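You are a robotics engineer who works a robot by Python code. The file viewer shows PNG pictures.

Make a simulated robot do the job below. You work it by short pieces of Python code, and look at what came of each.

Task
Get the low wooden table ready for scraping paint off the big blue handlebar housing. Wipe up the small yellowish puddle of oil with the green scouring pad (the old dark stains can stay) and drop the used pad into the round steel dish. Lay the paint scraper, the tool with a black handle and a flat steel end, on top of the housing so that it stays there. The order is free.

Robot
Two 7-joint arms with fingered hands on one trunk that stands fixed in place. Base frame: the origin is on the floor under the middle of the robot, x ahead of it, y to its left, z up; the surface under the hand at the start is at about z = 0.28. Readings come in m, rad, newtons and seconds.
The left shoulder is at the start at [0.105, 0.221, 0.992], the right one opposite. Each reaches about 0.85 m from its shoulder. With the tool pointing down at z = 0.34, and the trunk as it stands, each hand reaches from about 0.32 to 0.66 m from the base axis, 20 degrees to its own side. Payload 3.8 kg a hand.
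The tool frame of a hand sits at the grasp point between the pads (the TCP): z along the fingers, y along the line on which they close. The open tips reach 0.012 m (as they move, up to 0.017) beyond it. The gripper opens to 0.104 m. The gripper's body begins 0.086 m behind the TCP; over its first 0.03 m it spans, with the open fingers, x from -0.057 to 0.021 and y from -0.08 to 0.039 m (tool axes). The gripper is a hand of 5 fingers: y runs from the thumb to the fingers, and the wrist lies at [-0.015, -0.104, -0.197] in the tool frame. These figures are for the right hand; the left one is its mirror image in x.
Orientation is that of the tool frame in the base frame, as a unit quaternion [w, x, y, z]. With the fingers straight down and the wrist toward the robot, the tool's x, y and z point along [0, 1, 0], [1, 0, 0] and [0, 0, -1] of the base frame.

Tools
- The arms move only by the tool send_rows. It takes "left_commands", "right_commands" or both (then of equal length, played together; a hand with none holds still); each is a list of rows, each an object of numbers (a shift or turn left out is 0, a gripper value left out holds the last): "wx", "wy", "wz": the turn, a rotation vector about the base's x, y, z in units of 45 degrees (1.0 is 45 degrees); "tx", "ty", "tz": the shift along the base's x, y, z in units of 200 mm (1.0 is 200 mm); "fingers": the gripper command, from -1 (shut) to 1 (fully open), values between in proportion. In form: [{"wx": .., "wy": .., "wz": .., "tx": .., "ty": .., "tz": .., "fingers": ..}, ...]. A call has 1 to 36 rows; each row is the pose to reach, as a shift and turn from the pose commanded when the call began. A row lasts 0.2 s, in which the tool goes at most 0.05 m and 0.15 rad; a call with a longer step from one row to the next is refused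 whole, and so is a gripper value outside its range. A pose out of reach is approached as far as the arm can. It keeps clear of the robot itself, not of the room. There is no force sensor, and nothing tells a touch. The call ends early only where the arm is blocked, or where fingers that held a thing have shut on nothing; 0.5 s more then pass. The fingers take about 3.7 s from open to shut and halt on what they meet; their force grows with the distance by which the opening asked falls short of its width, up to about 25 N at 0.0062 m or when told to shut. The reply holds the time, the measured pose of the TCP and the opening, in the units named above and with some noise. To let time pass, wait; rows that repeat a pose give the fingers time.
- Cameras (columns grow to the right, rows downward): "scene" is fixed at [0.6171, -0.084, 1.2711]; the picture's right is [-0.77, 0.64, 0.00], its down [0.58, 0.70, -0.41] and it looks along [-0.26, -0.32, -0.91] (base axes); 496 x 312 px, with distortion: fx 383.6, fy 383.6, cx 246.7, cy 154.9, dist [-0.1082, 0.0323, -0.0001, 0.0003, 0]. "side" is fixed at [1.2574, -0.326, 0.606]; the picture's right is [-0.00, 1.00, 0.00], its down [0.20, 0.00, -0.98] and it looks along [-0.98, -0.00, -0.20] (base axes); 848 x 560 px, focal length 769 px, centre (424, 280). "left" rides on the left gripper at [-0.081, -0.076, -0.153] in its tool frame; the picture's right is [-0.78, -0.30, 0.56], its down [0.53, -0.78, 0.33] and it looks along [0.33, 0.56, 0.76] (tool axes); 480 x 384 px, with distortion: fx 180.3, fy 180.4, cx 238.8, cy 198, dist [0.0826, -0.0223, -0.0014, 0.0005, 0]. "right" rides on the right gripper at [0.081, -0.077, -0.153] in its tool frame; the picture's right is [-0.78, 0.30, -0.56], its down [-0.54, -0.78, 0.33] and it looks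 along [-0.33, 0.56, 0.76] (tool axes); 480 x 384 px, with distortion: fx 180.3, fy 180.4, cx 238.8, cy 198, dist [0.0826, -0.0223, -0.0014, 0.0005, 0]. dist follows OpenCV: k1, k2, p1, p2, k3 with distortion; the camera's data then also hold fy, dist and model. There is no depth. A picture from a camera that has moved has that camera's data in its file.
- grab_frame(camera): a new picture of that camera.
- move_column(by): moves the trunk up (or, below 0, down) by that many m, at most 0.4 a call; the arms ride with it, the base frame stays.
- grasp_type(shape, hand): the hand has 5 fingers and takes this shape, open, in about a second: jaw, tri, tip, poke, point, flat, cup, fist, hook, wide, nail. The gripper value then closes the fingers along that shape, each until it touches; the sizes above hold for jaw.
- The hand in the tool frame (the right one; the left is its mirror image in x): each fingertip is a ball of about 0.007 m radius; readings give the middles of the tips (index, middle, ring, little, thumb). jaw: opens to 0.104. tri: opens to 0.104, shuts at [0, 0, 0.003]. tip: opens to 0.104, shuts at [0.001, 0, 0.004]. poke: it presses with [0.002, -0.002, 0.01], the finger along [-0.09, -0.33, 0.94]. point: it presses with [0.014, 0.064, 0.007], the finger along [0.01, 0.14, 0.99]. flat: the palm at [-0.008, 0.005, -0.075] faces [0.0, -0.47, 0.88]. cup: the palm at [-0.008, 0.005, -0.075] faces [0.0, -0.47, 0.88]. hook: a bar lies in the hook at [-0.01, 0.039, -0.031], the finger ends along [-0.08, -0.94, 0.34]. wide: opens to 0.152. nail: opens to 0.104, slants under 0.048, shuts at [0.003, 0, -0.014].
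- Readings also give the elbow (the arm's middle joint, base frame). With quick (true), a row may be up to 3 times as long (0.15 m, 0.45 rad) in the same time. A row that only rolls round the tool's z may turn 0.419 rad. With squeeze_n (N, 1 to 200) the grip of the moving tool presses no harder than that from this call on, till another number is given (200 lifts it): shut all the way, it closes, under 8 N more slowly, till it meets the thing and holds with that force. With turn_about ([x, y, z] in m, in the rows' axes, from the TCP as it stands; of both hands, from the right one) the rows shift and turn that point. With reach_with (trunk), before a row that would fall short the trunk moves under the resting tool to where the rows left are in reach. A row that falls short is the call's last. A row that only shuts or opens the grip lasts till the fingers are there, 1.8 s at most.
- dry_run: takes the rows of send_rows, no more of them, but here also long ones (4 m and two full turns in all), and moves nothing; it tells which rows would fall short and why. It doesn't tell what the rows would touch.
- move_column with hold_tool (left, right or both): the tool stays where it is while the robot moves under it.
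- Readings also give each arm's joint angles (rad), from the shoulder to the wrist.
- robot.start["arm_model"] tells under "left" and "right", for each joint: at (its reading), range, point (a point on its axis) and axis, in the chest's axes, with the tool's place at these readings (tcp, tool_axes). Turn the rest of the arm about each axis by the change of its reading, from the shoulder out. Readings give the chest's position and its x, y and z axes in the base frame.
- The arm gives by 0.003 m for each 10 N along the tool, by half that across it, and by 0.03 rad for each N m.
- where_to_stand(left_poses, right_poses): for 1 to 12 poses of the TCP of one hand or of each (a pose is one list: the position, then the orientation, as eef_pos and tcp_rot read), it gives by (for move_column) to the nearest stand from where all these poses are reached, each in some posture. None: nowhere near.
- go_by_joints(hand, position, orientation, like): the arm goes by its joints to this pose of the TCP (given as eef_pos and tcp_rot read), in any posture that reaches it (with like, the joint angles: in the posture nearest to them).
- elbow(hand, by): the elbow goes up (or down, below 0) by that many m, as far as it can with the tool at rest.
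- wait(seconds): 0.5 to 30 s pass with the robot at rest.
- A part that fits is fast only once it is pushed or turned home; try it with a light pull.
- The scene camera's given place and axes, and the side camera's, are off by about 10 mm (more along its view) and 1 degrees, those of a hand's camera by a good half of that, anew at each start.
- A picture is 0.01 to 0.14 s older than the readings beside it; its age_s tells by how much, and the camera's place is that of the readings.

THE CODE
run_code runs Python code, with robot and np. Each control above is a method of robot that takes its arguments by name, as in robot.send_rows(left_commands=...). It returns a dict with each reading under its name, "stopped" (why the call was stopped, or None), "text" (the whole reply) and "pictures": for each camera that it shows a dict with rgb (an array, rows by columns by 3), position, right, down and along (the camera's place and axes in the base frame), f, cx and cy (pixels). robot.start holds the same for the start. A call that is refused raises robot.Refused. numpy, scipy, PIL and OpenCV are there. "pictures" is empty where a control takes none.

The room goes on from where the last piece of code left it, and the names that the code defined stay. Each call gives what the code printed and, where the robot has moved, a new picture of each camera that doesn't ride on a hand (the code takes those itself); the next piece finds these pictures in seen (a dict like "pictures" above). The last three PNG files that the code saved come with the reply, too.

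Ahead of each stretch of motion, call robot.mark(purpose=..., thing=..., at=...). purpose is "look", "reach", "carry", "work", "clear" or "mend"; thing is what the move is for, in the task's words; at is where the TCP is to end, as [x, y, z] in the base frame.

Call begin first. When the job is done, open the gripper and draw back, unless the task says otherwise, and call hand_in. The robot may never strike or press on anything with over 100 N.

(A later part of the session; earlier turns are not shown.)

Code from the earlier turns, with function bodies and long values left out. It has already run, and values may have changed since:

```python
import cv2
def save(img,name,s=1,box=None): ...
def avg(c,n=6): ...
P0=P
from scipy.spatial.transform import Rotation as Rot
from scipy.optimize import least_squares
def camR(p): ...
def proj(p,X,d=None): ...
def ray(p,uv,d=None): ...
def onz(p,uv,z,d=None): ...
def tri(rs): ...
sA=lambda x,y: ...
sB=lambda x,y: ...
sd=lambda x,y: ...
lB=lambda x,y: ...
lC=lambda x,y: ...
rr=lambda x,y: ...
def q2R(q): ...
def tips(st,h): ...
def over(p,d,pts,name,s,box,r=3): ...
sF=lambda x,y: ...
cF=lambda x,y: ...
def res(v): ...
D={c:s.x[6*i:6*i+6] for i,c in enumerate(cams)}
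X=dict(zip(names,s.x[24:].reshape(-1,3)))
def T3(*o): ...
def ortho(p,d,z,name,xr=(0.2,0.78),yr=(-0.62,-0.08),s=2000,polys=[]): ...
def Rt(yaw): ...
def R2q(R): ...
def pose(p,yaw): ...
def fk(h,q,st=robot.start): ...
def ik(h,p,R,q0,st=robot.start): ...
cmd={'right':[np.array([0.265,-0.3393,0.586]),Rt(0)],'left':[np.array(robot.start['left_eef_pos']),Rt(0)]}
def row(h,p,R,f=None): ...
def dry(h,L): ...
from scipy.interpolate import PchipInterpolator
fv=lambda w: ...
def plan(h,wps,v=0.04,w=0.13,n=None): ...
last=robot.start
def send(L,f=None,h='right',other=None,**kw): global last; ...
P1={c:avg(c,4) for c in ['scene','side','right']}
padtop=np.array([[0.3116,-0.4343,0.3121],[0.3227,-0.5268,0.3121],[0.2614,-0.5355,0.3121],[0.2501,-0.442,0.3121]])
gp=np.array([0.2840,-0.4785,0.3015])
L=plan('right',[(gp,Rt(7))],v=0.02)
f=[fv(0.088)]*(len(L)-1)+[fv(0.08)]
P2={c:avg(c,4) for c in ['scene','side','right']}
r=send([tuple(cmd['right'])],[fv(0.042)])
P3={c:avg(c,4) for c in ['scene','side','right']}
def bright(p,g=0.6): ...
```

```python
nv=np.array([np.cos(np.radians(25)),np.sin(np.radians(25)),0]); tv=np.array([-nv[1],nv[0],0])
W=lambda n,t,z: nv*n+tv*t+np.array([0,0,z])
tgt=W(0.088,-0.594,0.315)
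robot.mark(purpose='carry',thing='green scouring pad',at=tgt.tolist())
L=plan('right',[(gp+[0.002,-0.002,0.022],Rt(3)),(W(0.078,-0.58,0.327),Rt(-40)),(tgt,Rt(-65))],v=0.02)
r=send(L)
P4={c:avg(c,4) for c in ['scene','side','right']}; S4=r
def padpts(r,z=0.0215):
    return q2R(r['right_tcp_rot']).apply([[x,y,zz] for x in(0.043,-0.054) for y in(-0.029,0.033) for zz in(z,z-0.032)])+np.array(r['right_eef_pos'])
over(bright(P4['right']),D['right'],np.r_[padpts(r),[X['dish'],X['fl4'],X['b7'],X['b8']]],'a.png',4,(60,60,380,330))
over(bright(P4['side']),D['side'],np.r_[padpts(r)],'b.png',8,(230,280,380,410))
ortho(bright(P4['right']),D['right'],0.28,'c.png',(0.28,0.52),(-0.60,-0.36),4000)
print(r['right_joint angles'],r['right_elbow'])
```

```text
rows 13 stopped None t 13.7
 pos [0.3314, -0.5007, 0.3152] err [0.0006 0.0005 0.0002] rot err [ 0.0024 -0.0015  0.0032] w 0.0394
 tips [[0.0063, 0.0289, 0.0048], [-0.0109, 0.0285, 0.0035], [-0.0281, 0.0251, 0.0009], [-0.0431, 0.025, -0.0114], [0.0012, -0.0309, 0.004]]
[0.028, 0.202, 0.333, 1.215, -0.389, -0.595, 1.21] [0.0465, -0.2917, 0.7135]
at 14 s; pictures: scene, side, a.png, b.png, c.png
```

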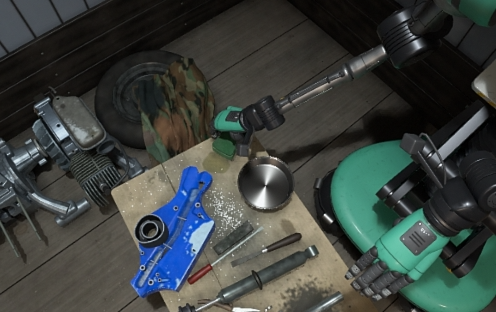

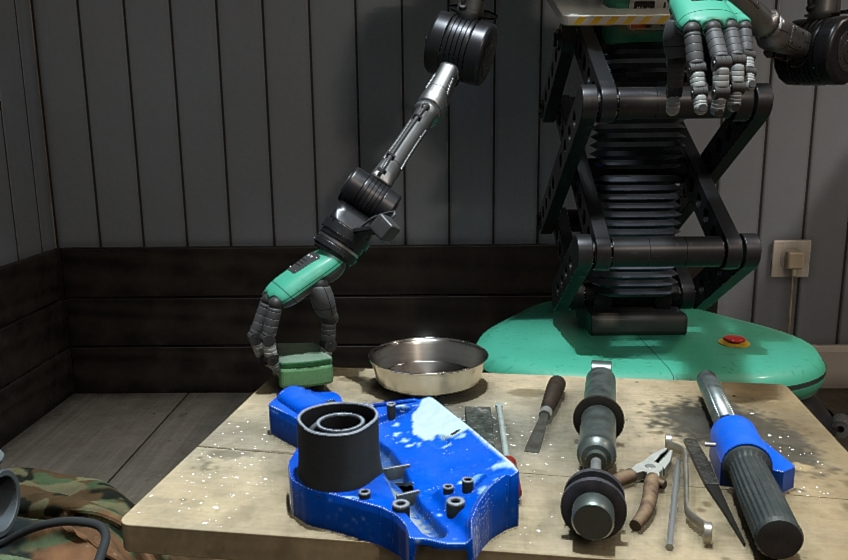

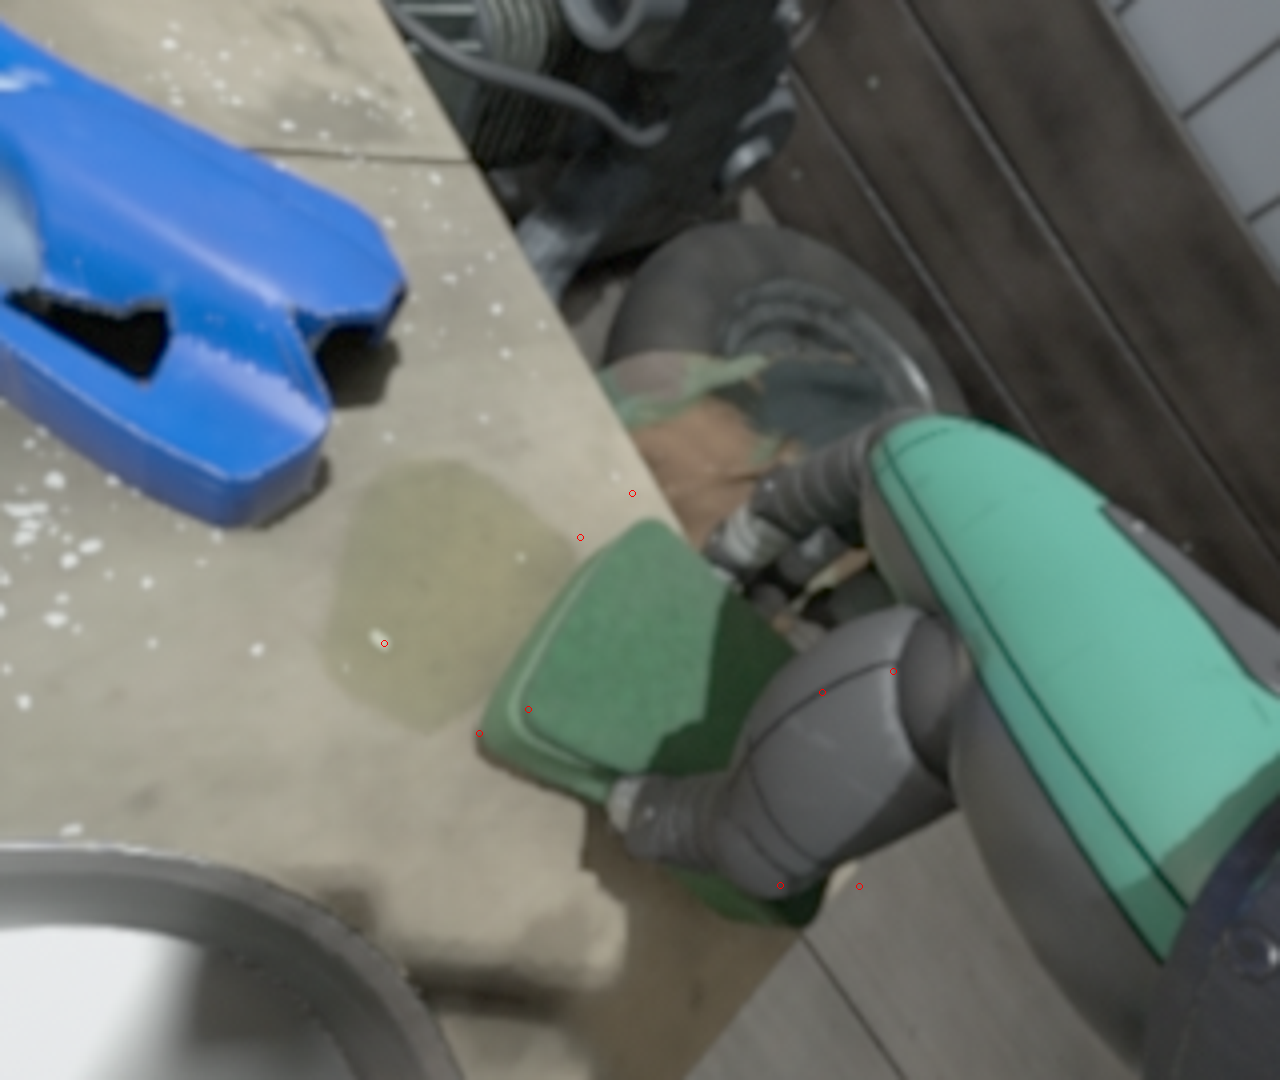

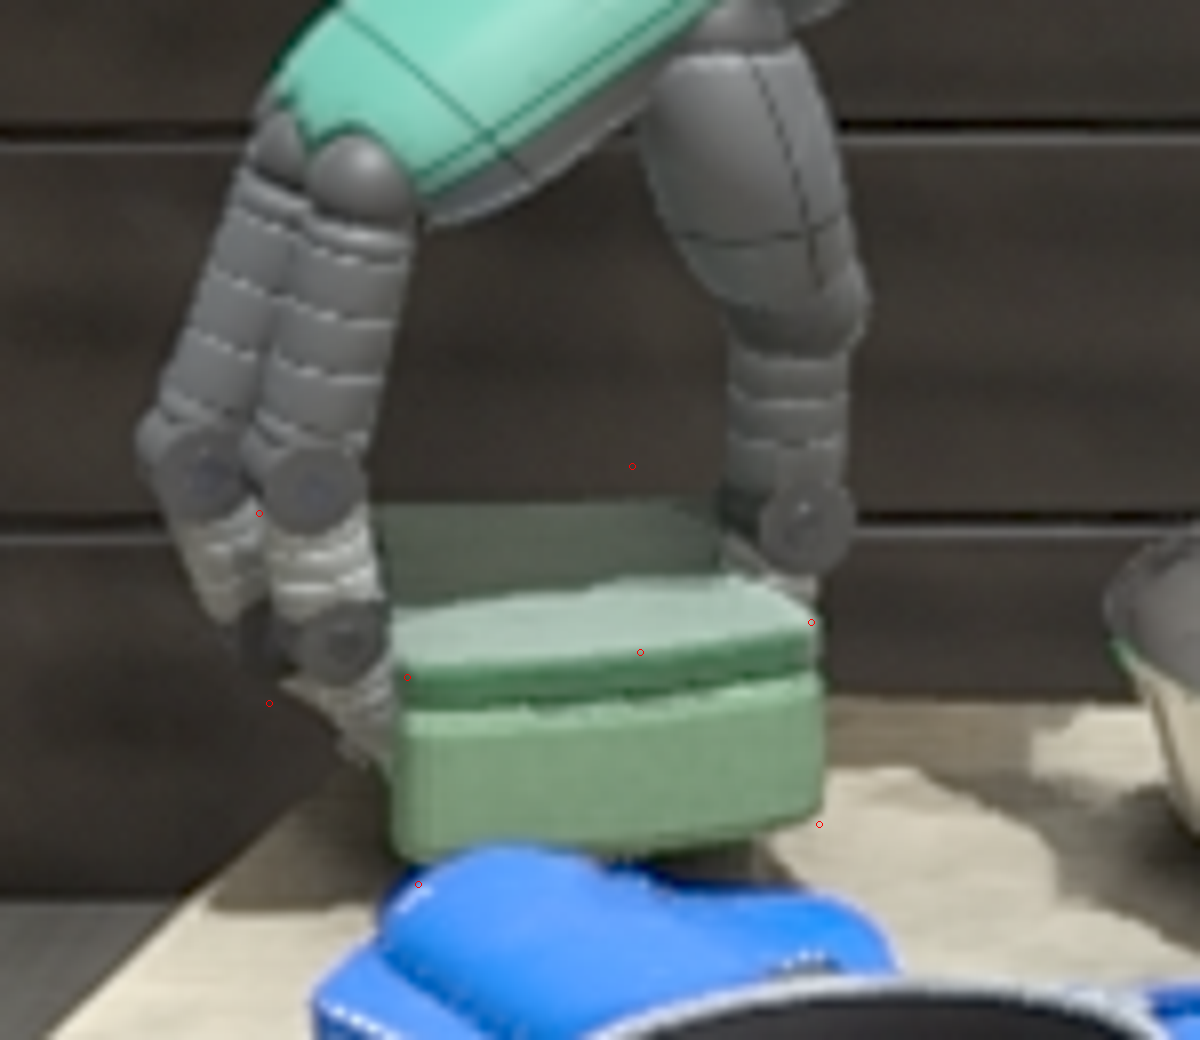

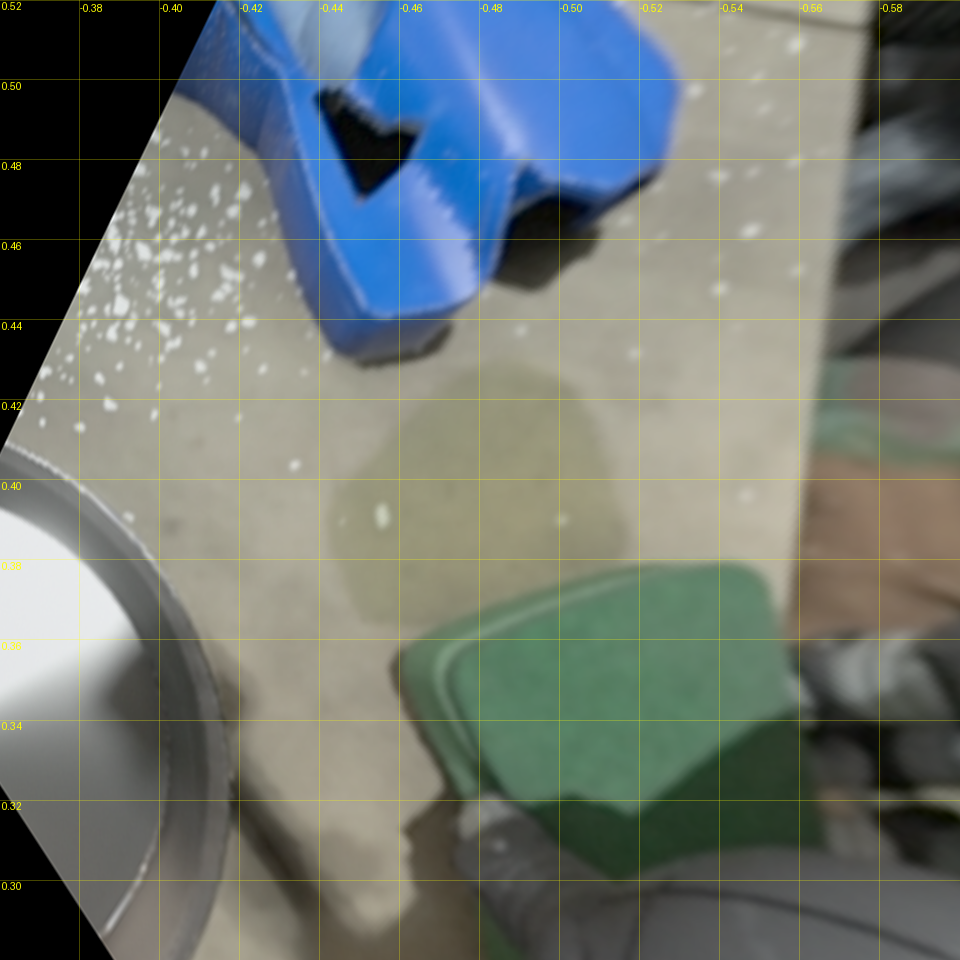

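```python
zw=0.2975
robot.mark(purpose='work',thing='puddle of oil',at=W(0.085,-0.59,zw).tolist())
R=Rt(-65)
pts=[(0.092,-0.602,zw+0.001),(0.115,-0.610,zw),(0.146,-0.611,zw),(0.146,-0.584,zw),(0.11,-0.582,zw),(0.10,-0.597,zw),(0.115,-0.612,zw),(0.146,-0.611,zw),(0.146,-0.584,zw),(0.115,-0.582,zw),(0.08,-0.59,zw)]
L=plan('right',[(W(*p),R) for p in pts],v=0.011)
print(len(L))
r=send(L)
P5={c:avg(c,4) for c in ['scene','side','right']}; S5=r
over(bright(P5['right']),D['right'],np.r_[padpts(r),[X['dish'],X['fl4'],X['b7'],X['b8']]],'a.png',4,(60,60,380,330))
over(bright(P5['side']),D['side'],np.r_[padpts(r)],'b.png',8,(230,280,380,410))
ortho(P5['right'],D['right'],0.28,'c.png',(0.28,0.52),(-0.60,-0.36),4000)
```

```text
35
rows 35 stopped None t 21.1
 pos [0.3253, -0.4996, 0.2981] err [0.0035 0.0013 0.0006] rot err [ 0.0009 -0.0039  0.0032] w 0.0414
 tips [[0.0063, 0.0289, 0.0048], [-0.0109, 0.0285, 0.0035], [-0.0281, 0.0235, 0.0007], [-0.0431, 0.025, -0.0114], [0.0021, -0.0316, 0.0041]]
at 21 s; pictures: scene, side, a.png, b.png, c.png
```

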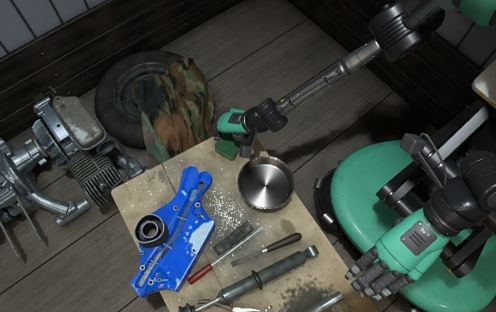

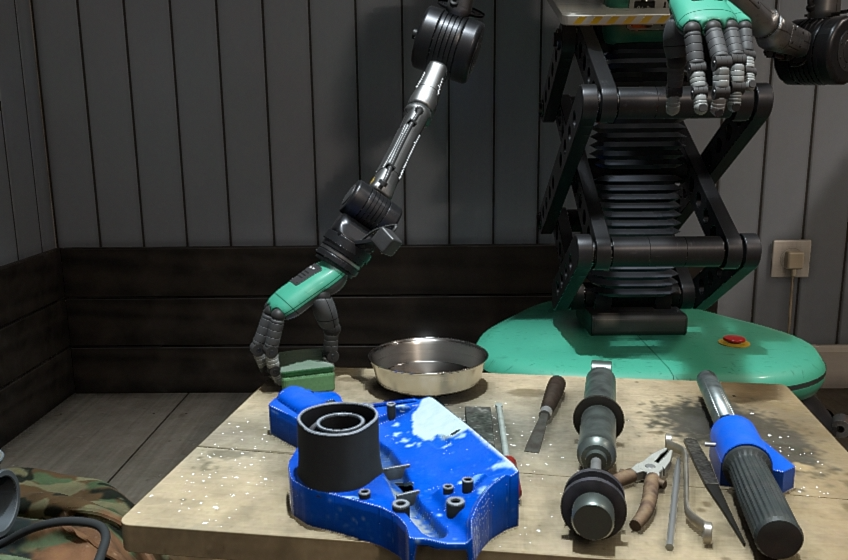

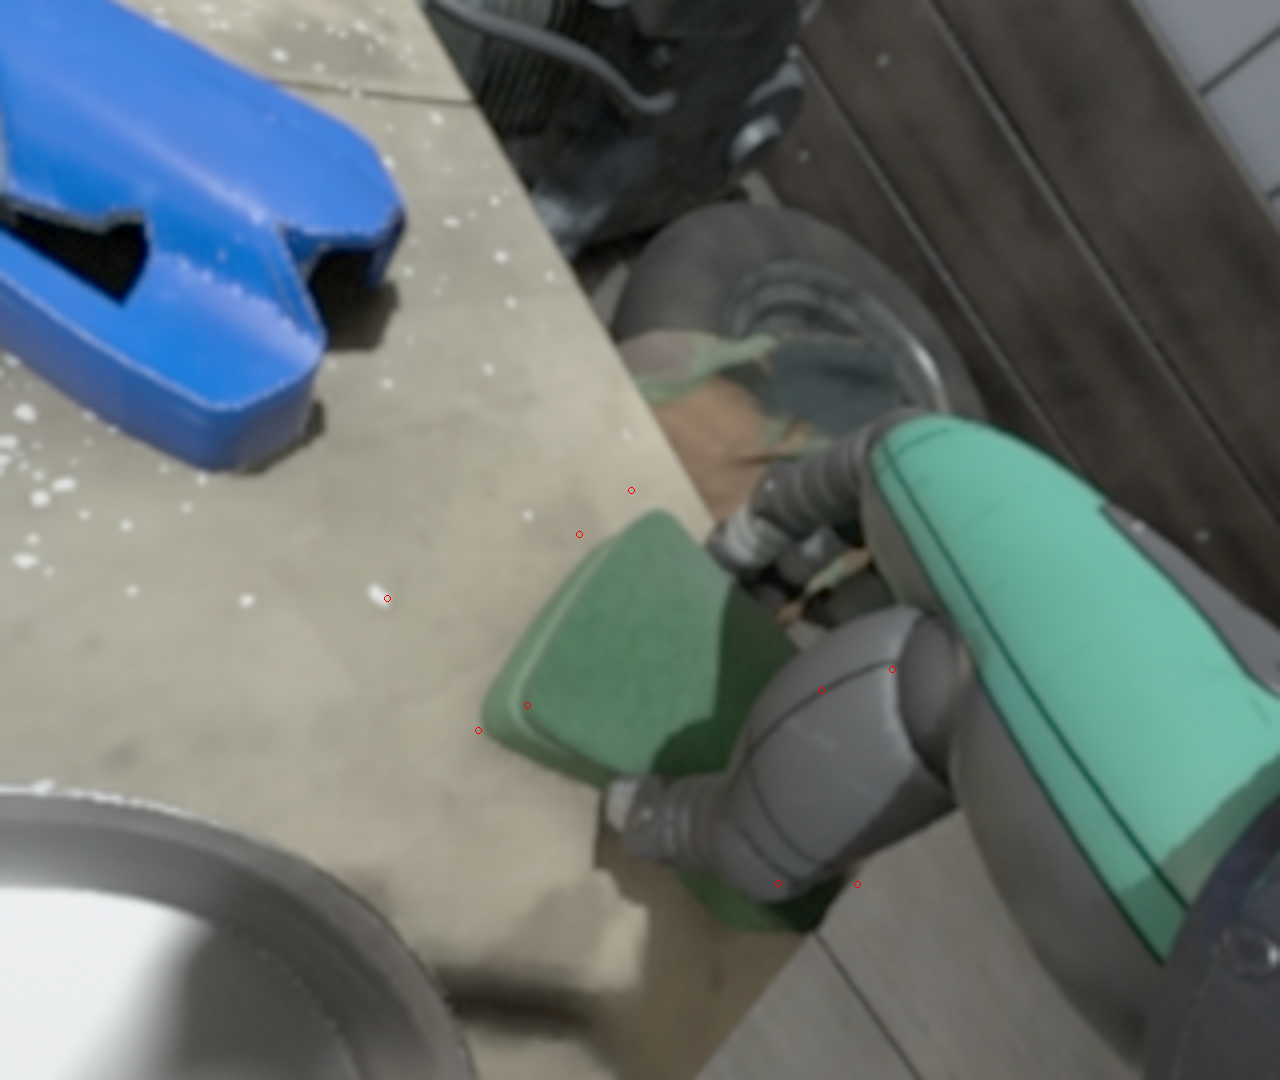

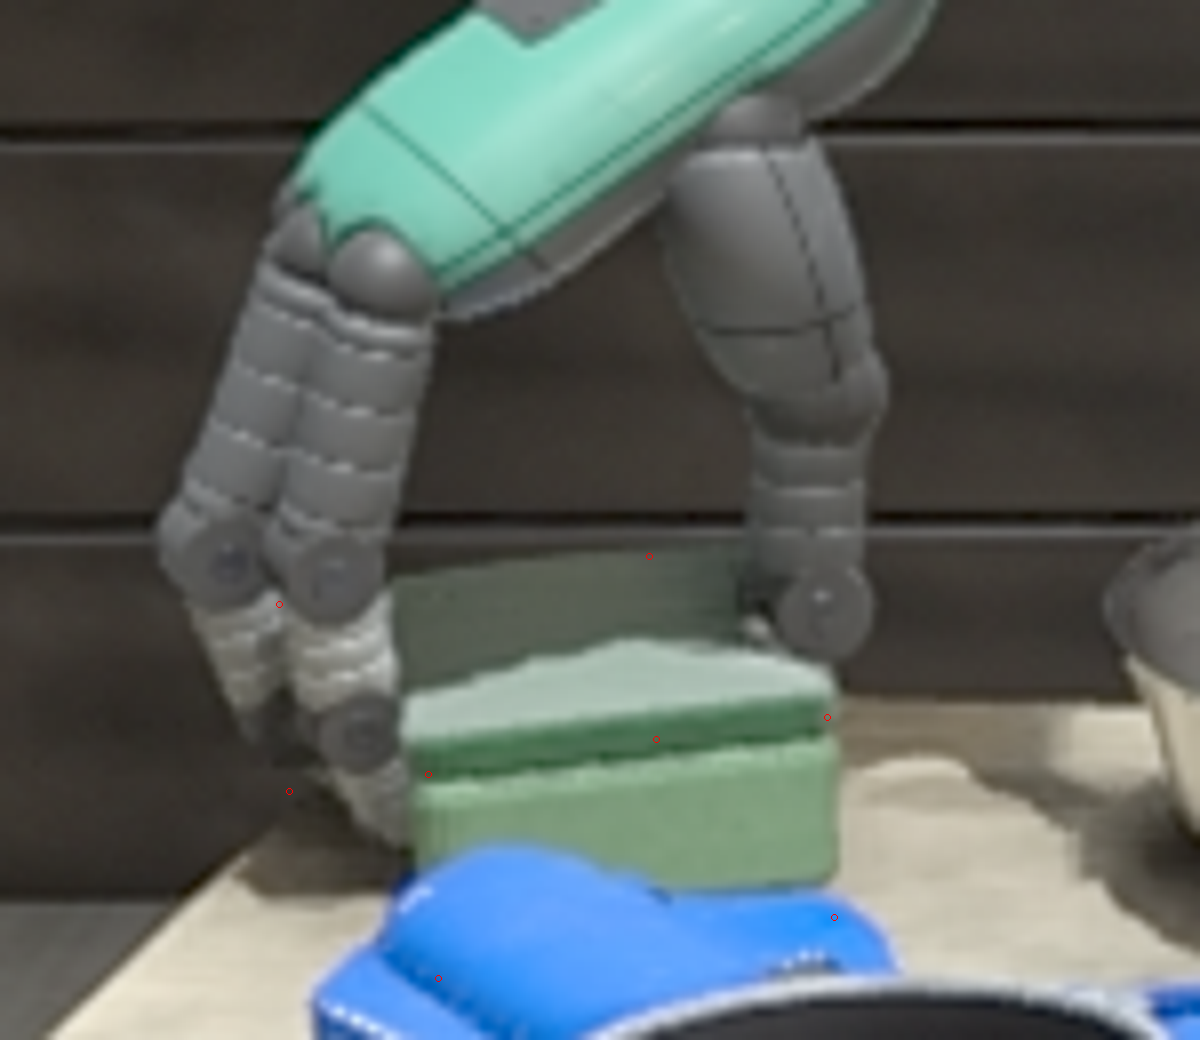

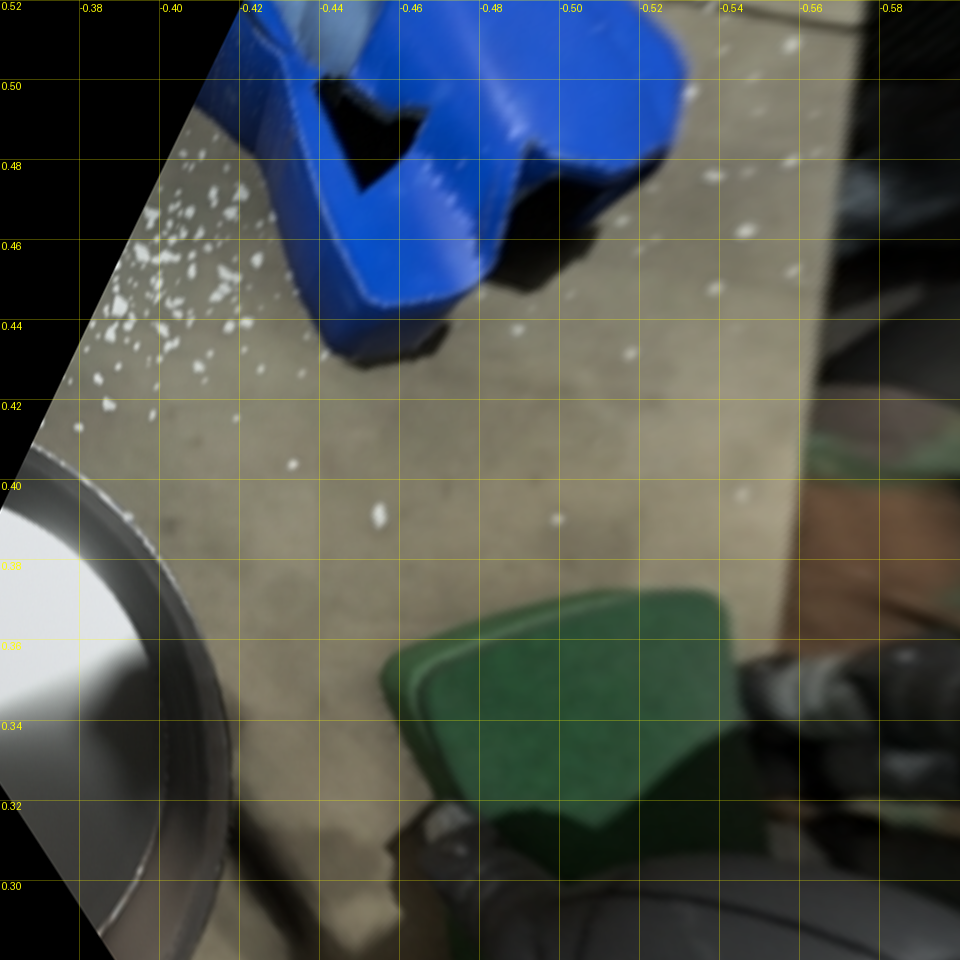

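```python
def chroma(p,d):
    ortho(p,d,0.28,'tmp.jpg',(0.30,0.48),(-0.58,-0.40),2900)
    xs=np.arange(0.48,0.26,-1/2500); ys=np.arange(-0.39,-0.59,-1/2500); YY,XX=np.meshgrid(ys,xs)
    uv=proj(p,np.c_[XX.ravel(),YY.ravel(),np.full(XX.size,0.28)],d)-0.5
    im=cv2.remap(np.asarray(p['rgb']).astype(np.float32),uv[:,0].reshape(XX.shape).astype(np.float32),uv[:,1].reshape(XX.shape).astype(np.float32),cv2.INTER_LINEAR)
    y=1-im[...,2]/(0.5*(im[...,0]+im[...,1])+1)
    return np.clip((y-0.1)/0.3,0,1)*255
P5['right']=avg('right',10)
save(np.hstack([chroma(P4['right'],D['right']),chroma(P5['right'],D['right'])]),'a.png')
print('dish bottom',tri([ray(P0['scene'],sB(858,756)[1],D['scene']),ray(P0['right'],rr(533,738)[1],D['right']),ray(P1['right'],(405/3,444/3),D['right']),ray(P2['right'],(438/3,358/3),D['right'])]))
rim=[(P0['side'],D['side'],sd(*p)[1]) for p in [(472,148),(952,142),(715,66),(715,214)]]+[(P1['right'],D['right'],(x/3,y/3)) for x,y in [(103,350),(270,217),(604,455),(420,588),(200,515),(480,285)]]+[(P0['scene'],D['scene'],sB(*p)[1]) for p in [(577,720),(1141,720),(860,462),(860,992)]]
f=lambda v:[np.linalg.norm(onz(p,uv,v[2],d)[:2]-v[:2])-v[3] for p,d,uv in rim]
s_=least_squares(f,[.33,-.34,.315,.075]);print(s_.x,s_.fun)
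```

```text
dish bottom [ 0.3297 -0.3382  0.2937]
[ 0.3297 -0.3388  0.3219  0.0745] [ 0.0012 -0.0007  0.0043  0.0033  0.0005  0.0008 -0.0025 -0.0017  0.0009 -0.0034  0.0015 -0.0033 -0.0015  0.0007]
at 21 s; pictures: a.png
```

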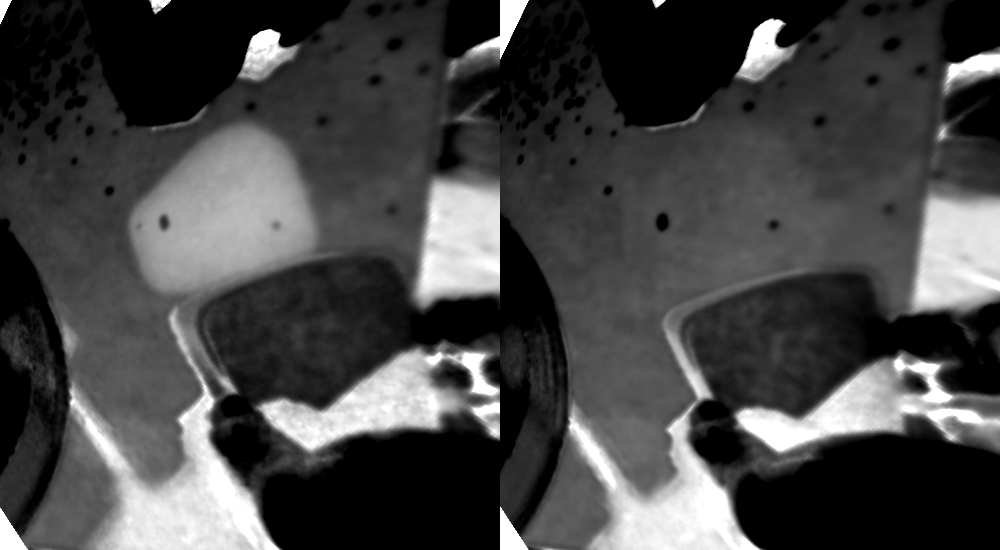

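```python
def chroma2(p,d):
    xs=np.arange(0.48,0.26,-1/3000); ys=np.arange(-0.39,-0.59,-1/3000); YY,XX=np.meshgrid(ys,xs)
    uv=proj(p,np.c_[XX.ravel(),YY.ravel(),np.full(XX.size,0.28)],d)-0.5
    im=cv2.remap(np.asarray(p['rgb']).astype(np.float32),uv[:,0].reshape(XX.shape).astype(np.float32),uv[:,1].reshape(XX.shape).astype(np.float32),cv2.INTER_LINEAR)
    y=1-im[...,2]/(0.5*(im[...,0]+im[...,1])+1)
    return np.clip((y-0.15)/0.09,0,1)*255
P5['scene']=avg('scene',10)
save(np.hstack([chroma2(P4['right'],D['right']),chroma2(P5['right'],D['right'])]),'a.png')
save(np.hstack([chroma2(P0['scene'],D['scene']),chroma2(P5['scene'],D['scene'])]),'b.png')
```

```text
at 21 s; pictures: a.png, b.png
```

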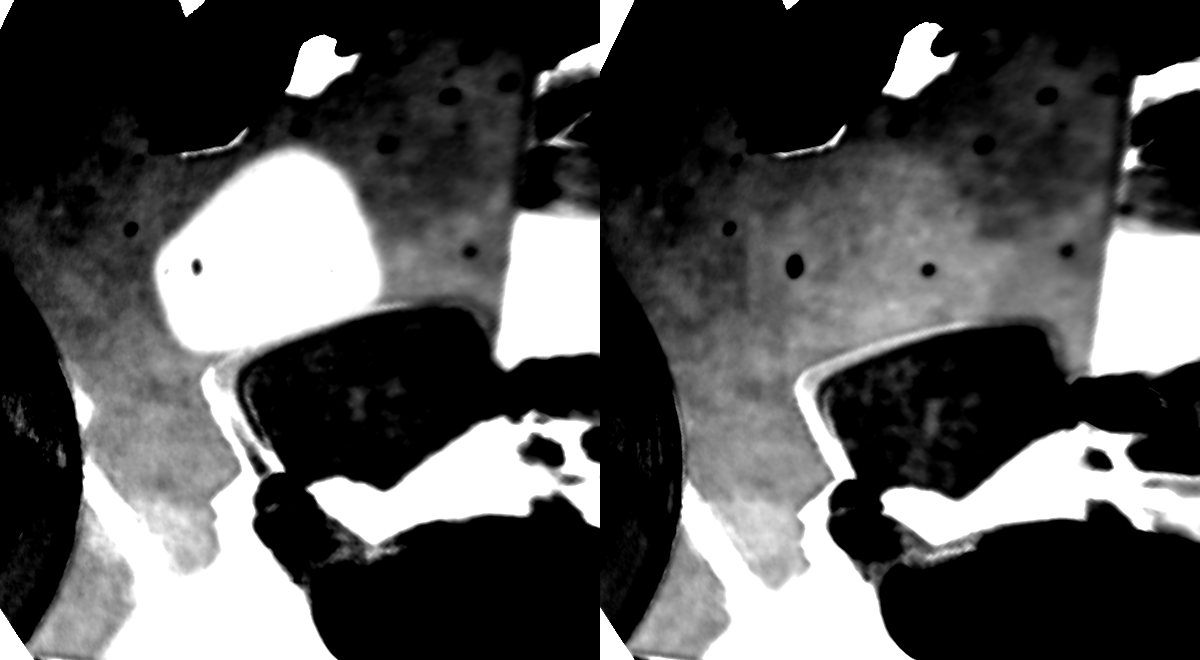

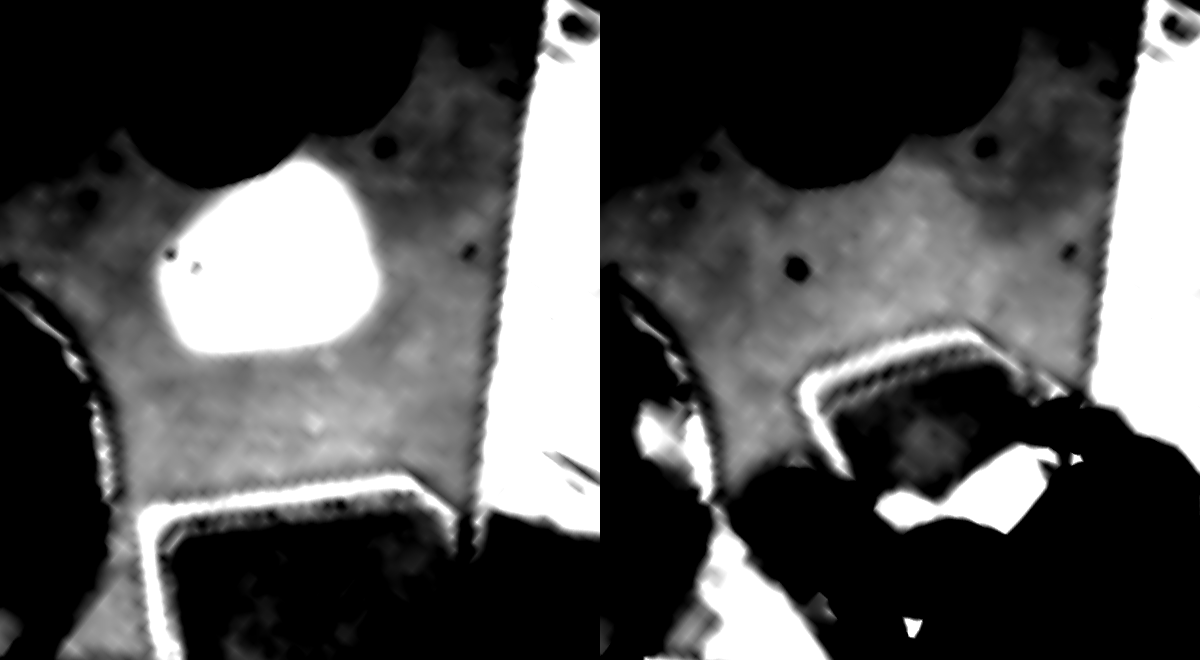

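```python
zw=0.2955
robot.mark(purpose='work',thing='puddle of oil',at=W(0.08,-0.59,0.2975).tolist())
pts=[(0.105,-0.611,zw),(0.148,-0.612,zw),(0.147,-0.582,zw),(0.115,-0.580,zw),(0.08,-0.59,0.2975)]
L=plan('right',[(W(*p),R) for p in pts],v=0.010)
r=send(L)
P6={c:avg(c,10) for c in ['scene','right']}; S6=r
save(np.hstack([chroma2(P5['right'],D['right']),chroma2(P6['right'],D['right'])]),'a.png')
save(np.hstack([chroma2(P5['scene'],D['scene']),chroma2(P6['scene'],D['scene'])]),'b.png')
over(bright(P6['right']),D['right'],np.r_[padpts(r),[X['dish'],X['fl4'],X['b7'],X['b8']]],'c.png',4,(60,60,380,330))
```

```text
rows 23 stopped None t 26.1
 pos [0.3217, -0.5003, 0.2978] err [-0.0001  0.0006  0.0003] rot err [ 0.0024 -0.0015  0.0051] w 0.0414
 tips [[0.006, 0.0297, 0.0052], [-0.0109, 0.0285, 0.0035], [-0.0281, 0.0235, 0.0007], [-0.0431, 0.025, -0.0114], [0.0021, -0.0316, 0.0041]]
at 26 s; pictures: scene, side, a.png, b.png, c.png
```

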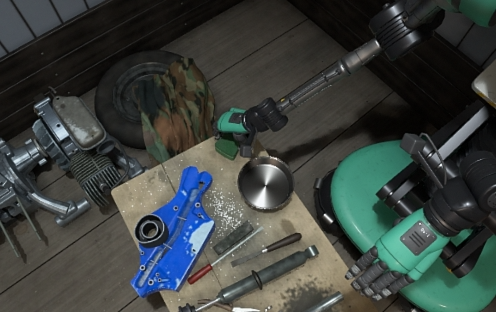

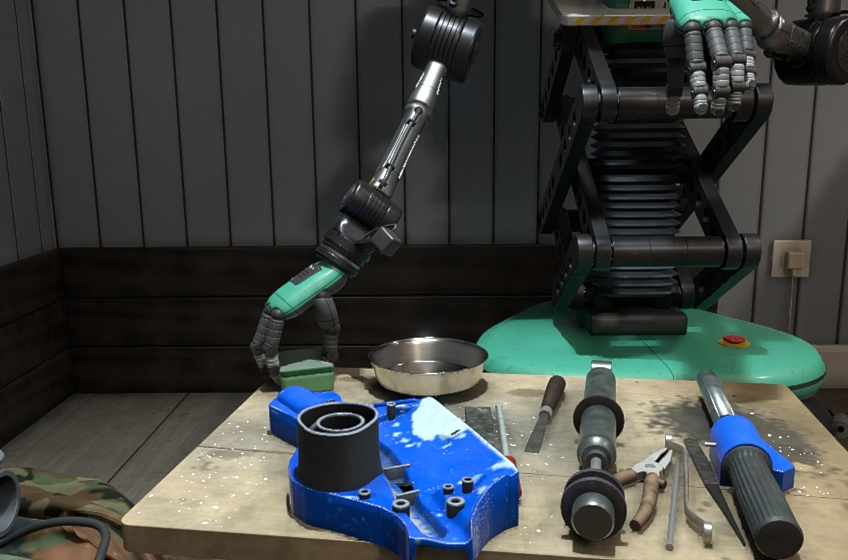

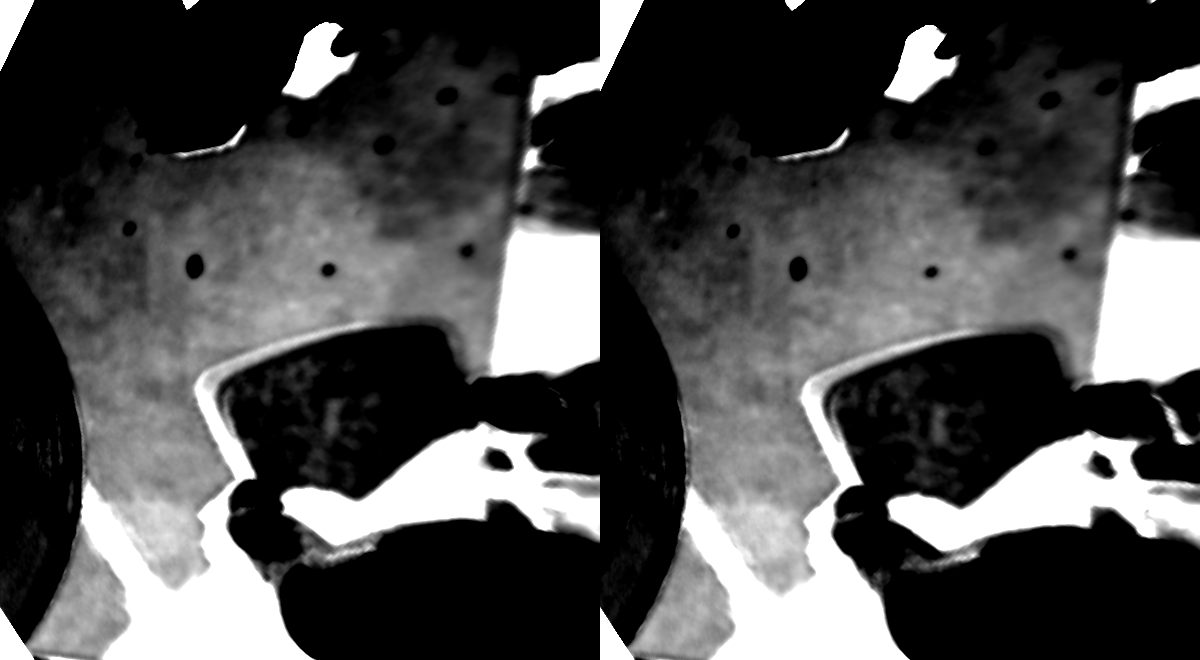

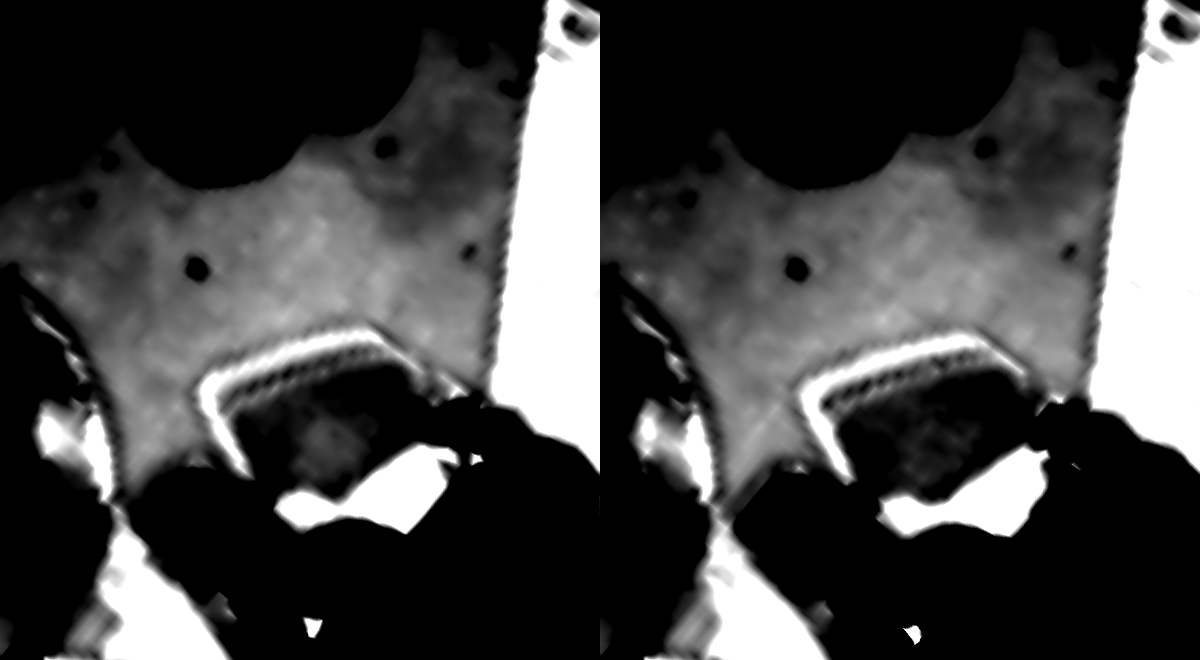

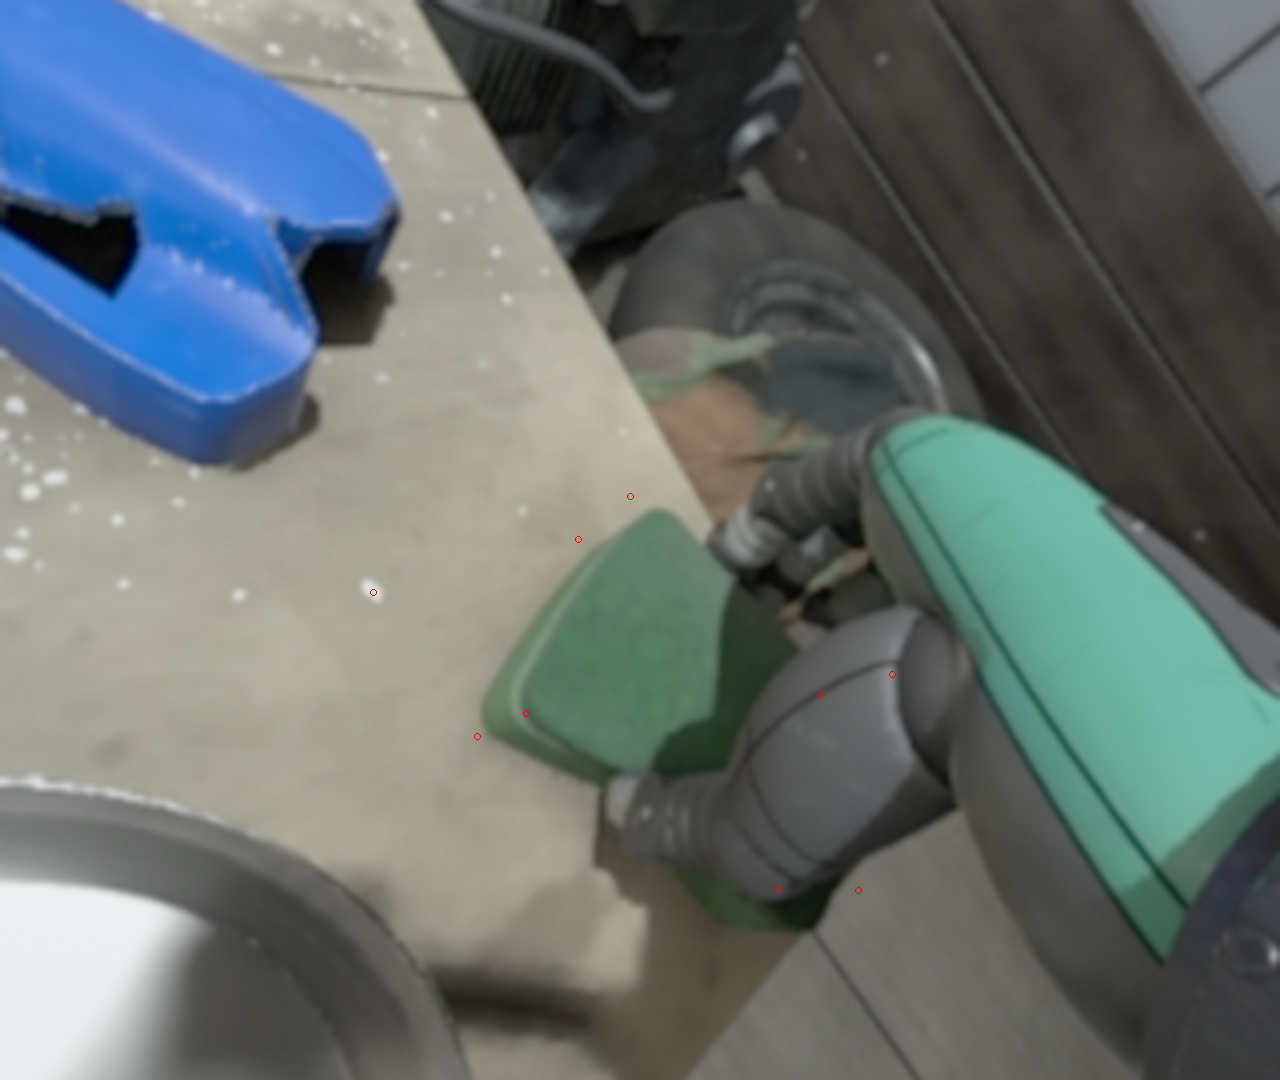

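```python
dp=np.array([0.3357,-0.3365,0.320])
L=plan('right',[([.323,-.495,.335],Rt(-65)),([.328,-.45,.372],Rt(-69)),([.335,-.352,.372],Rt(-79)),([dp[0],dp[1],.345],Rt(-80)),(dp,Rt(-80))],v=0.022)
t_=dry('right',L);print(len(L),t_)
if t_.startswith('every'):
    robot.mark(purpose='carry',thing='used pad to the round steel dish',at=dp.tolist())
    r=send(L)
    P7={c:avg(c,4) for c in ['scene','side','right']}; S7=r
    over(bright(P7['right']),D['right'],np.r_[padpts(r),[X['dish'],X['fl4'],X['b7'],X['b8']]],'a.png',3,(0,0,480,384))
    over(bright(P7['side']),D['side'],np.r_[padpts(r)],'b.png',8,(350,280,500,410))
    save(np.hstack([chroma2(P0['scene'],D['scene']),chroma2(P7['scene'],D['scene'])]),'c.png')
    print(r['right_joint angles'],r['right_elbow'])
```

```text
14 every row is in reach
right fingertips at the last pose, as now bent (base frame): [[0.347, -0.365, 0.315], [0.33, -0.367, 0.316], [0.312, -0.365, 0.319], [0.298, -0.368, 0.332], [0.332, -0.305, 0.316]]
rows 14 stopped None t 29.3
 pos [0.3347, -0.3373, 0.3194] err [-0.001  -0.0008 -0.0006] rot err [-0.0023  0.0038  0.0037] w 0.0407
 tips [[0.006, 0.0297, 0.0052], [-0.0109, 0.0285, 0.0035], [-0.0276, 0.0248, 0.0007], [-0.0418, 0.0249, -0.0117], [0.0008, -0.031, 0.0044]]
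[0.014, 0.209, -0.19, 1.388, -0.569, -1.141, 1.909] [0.0352, -0.2755, 0.7115]
at 29 s; pictures: scene, side, a.png, b.png, c.png
```

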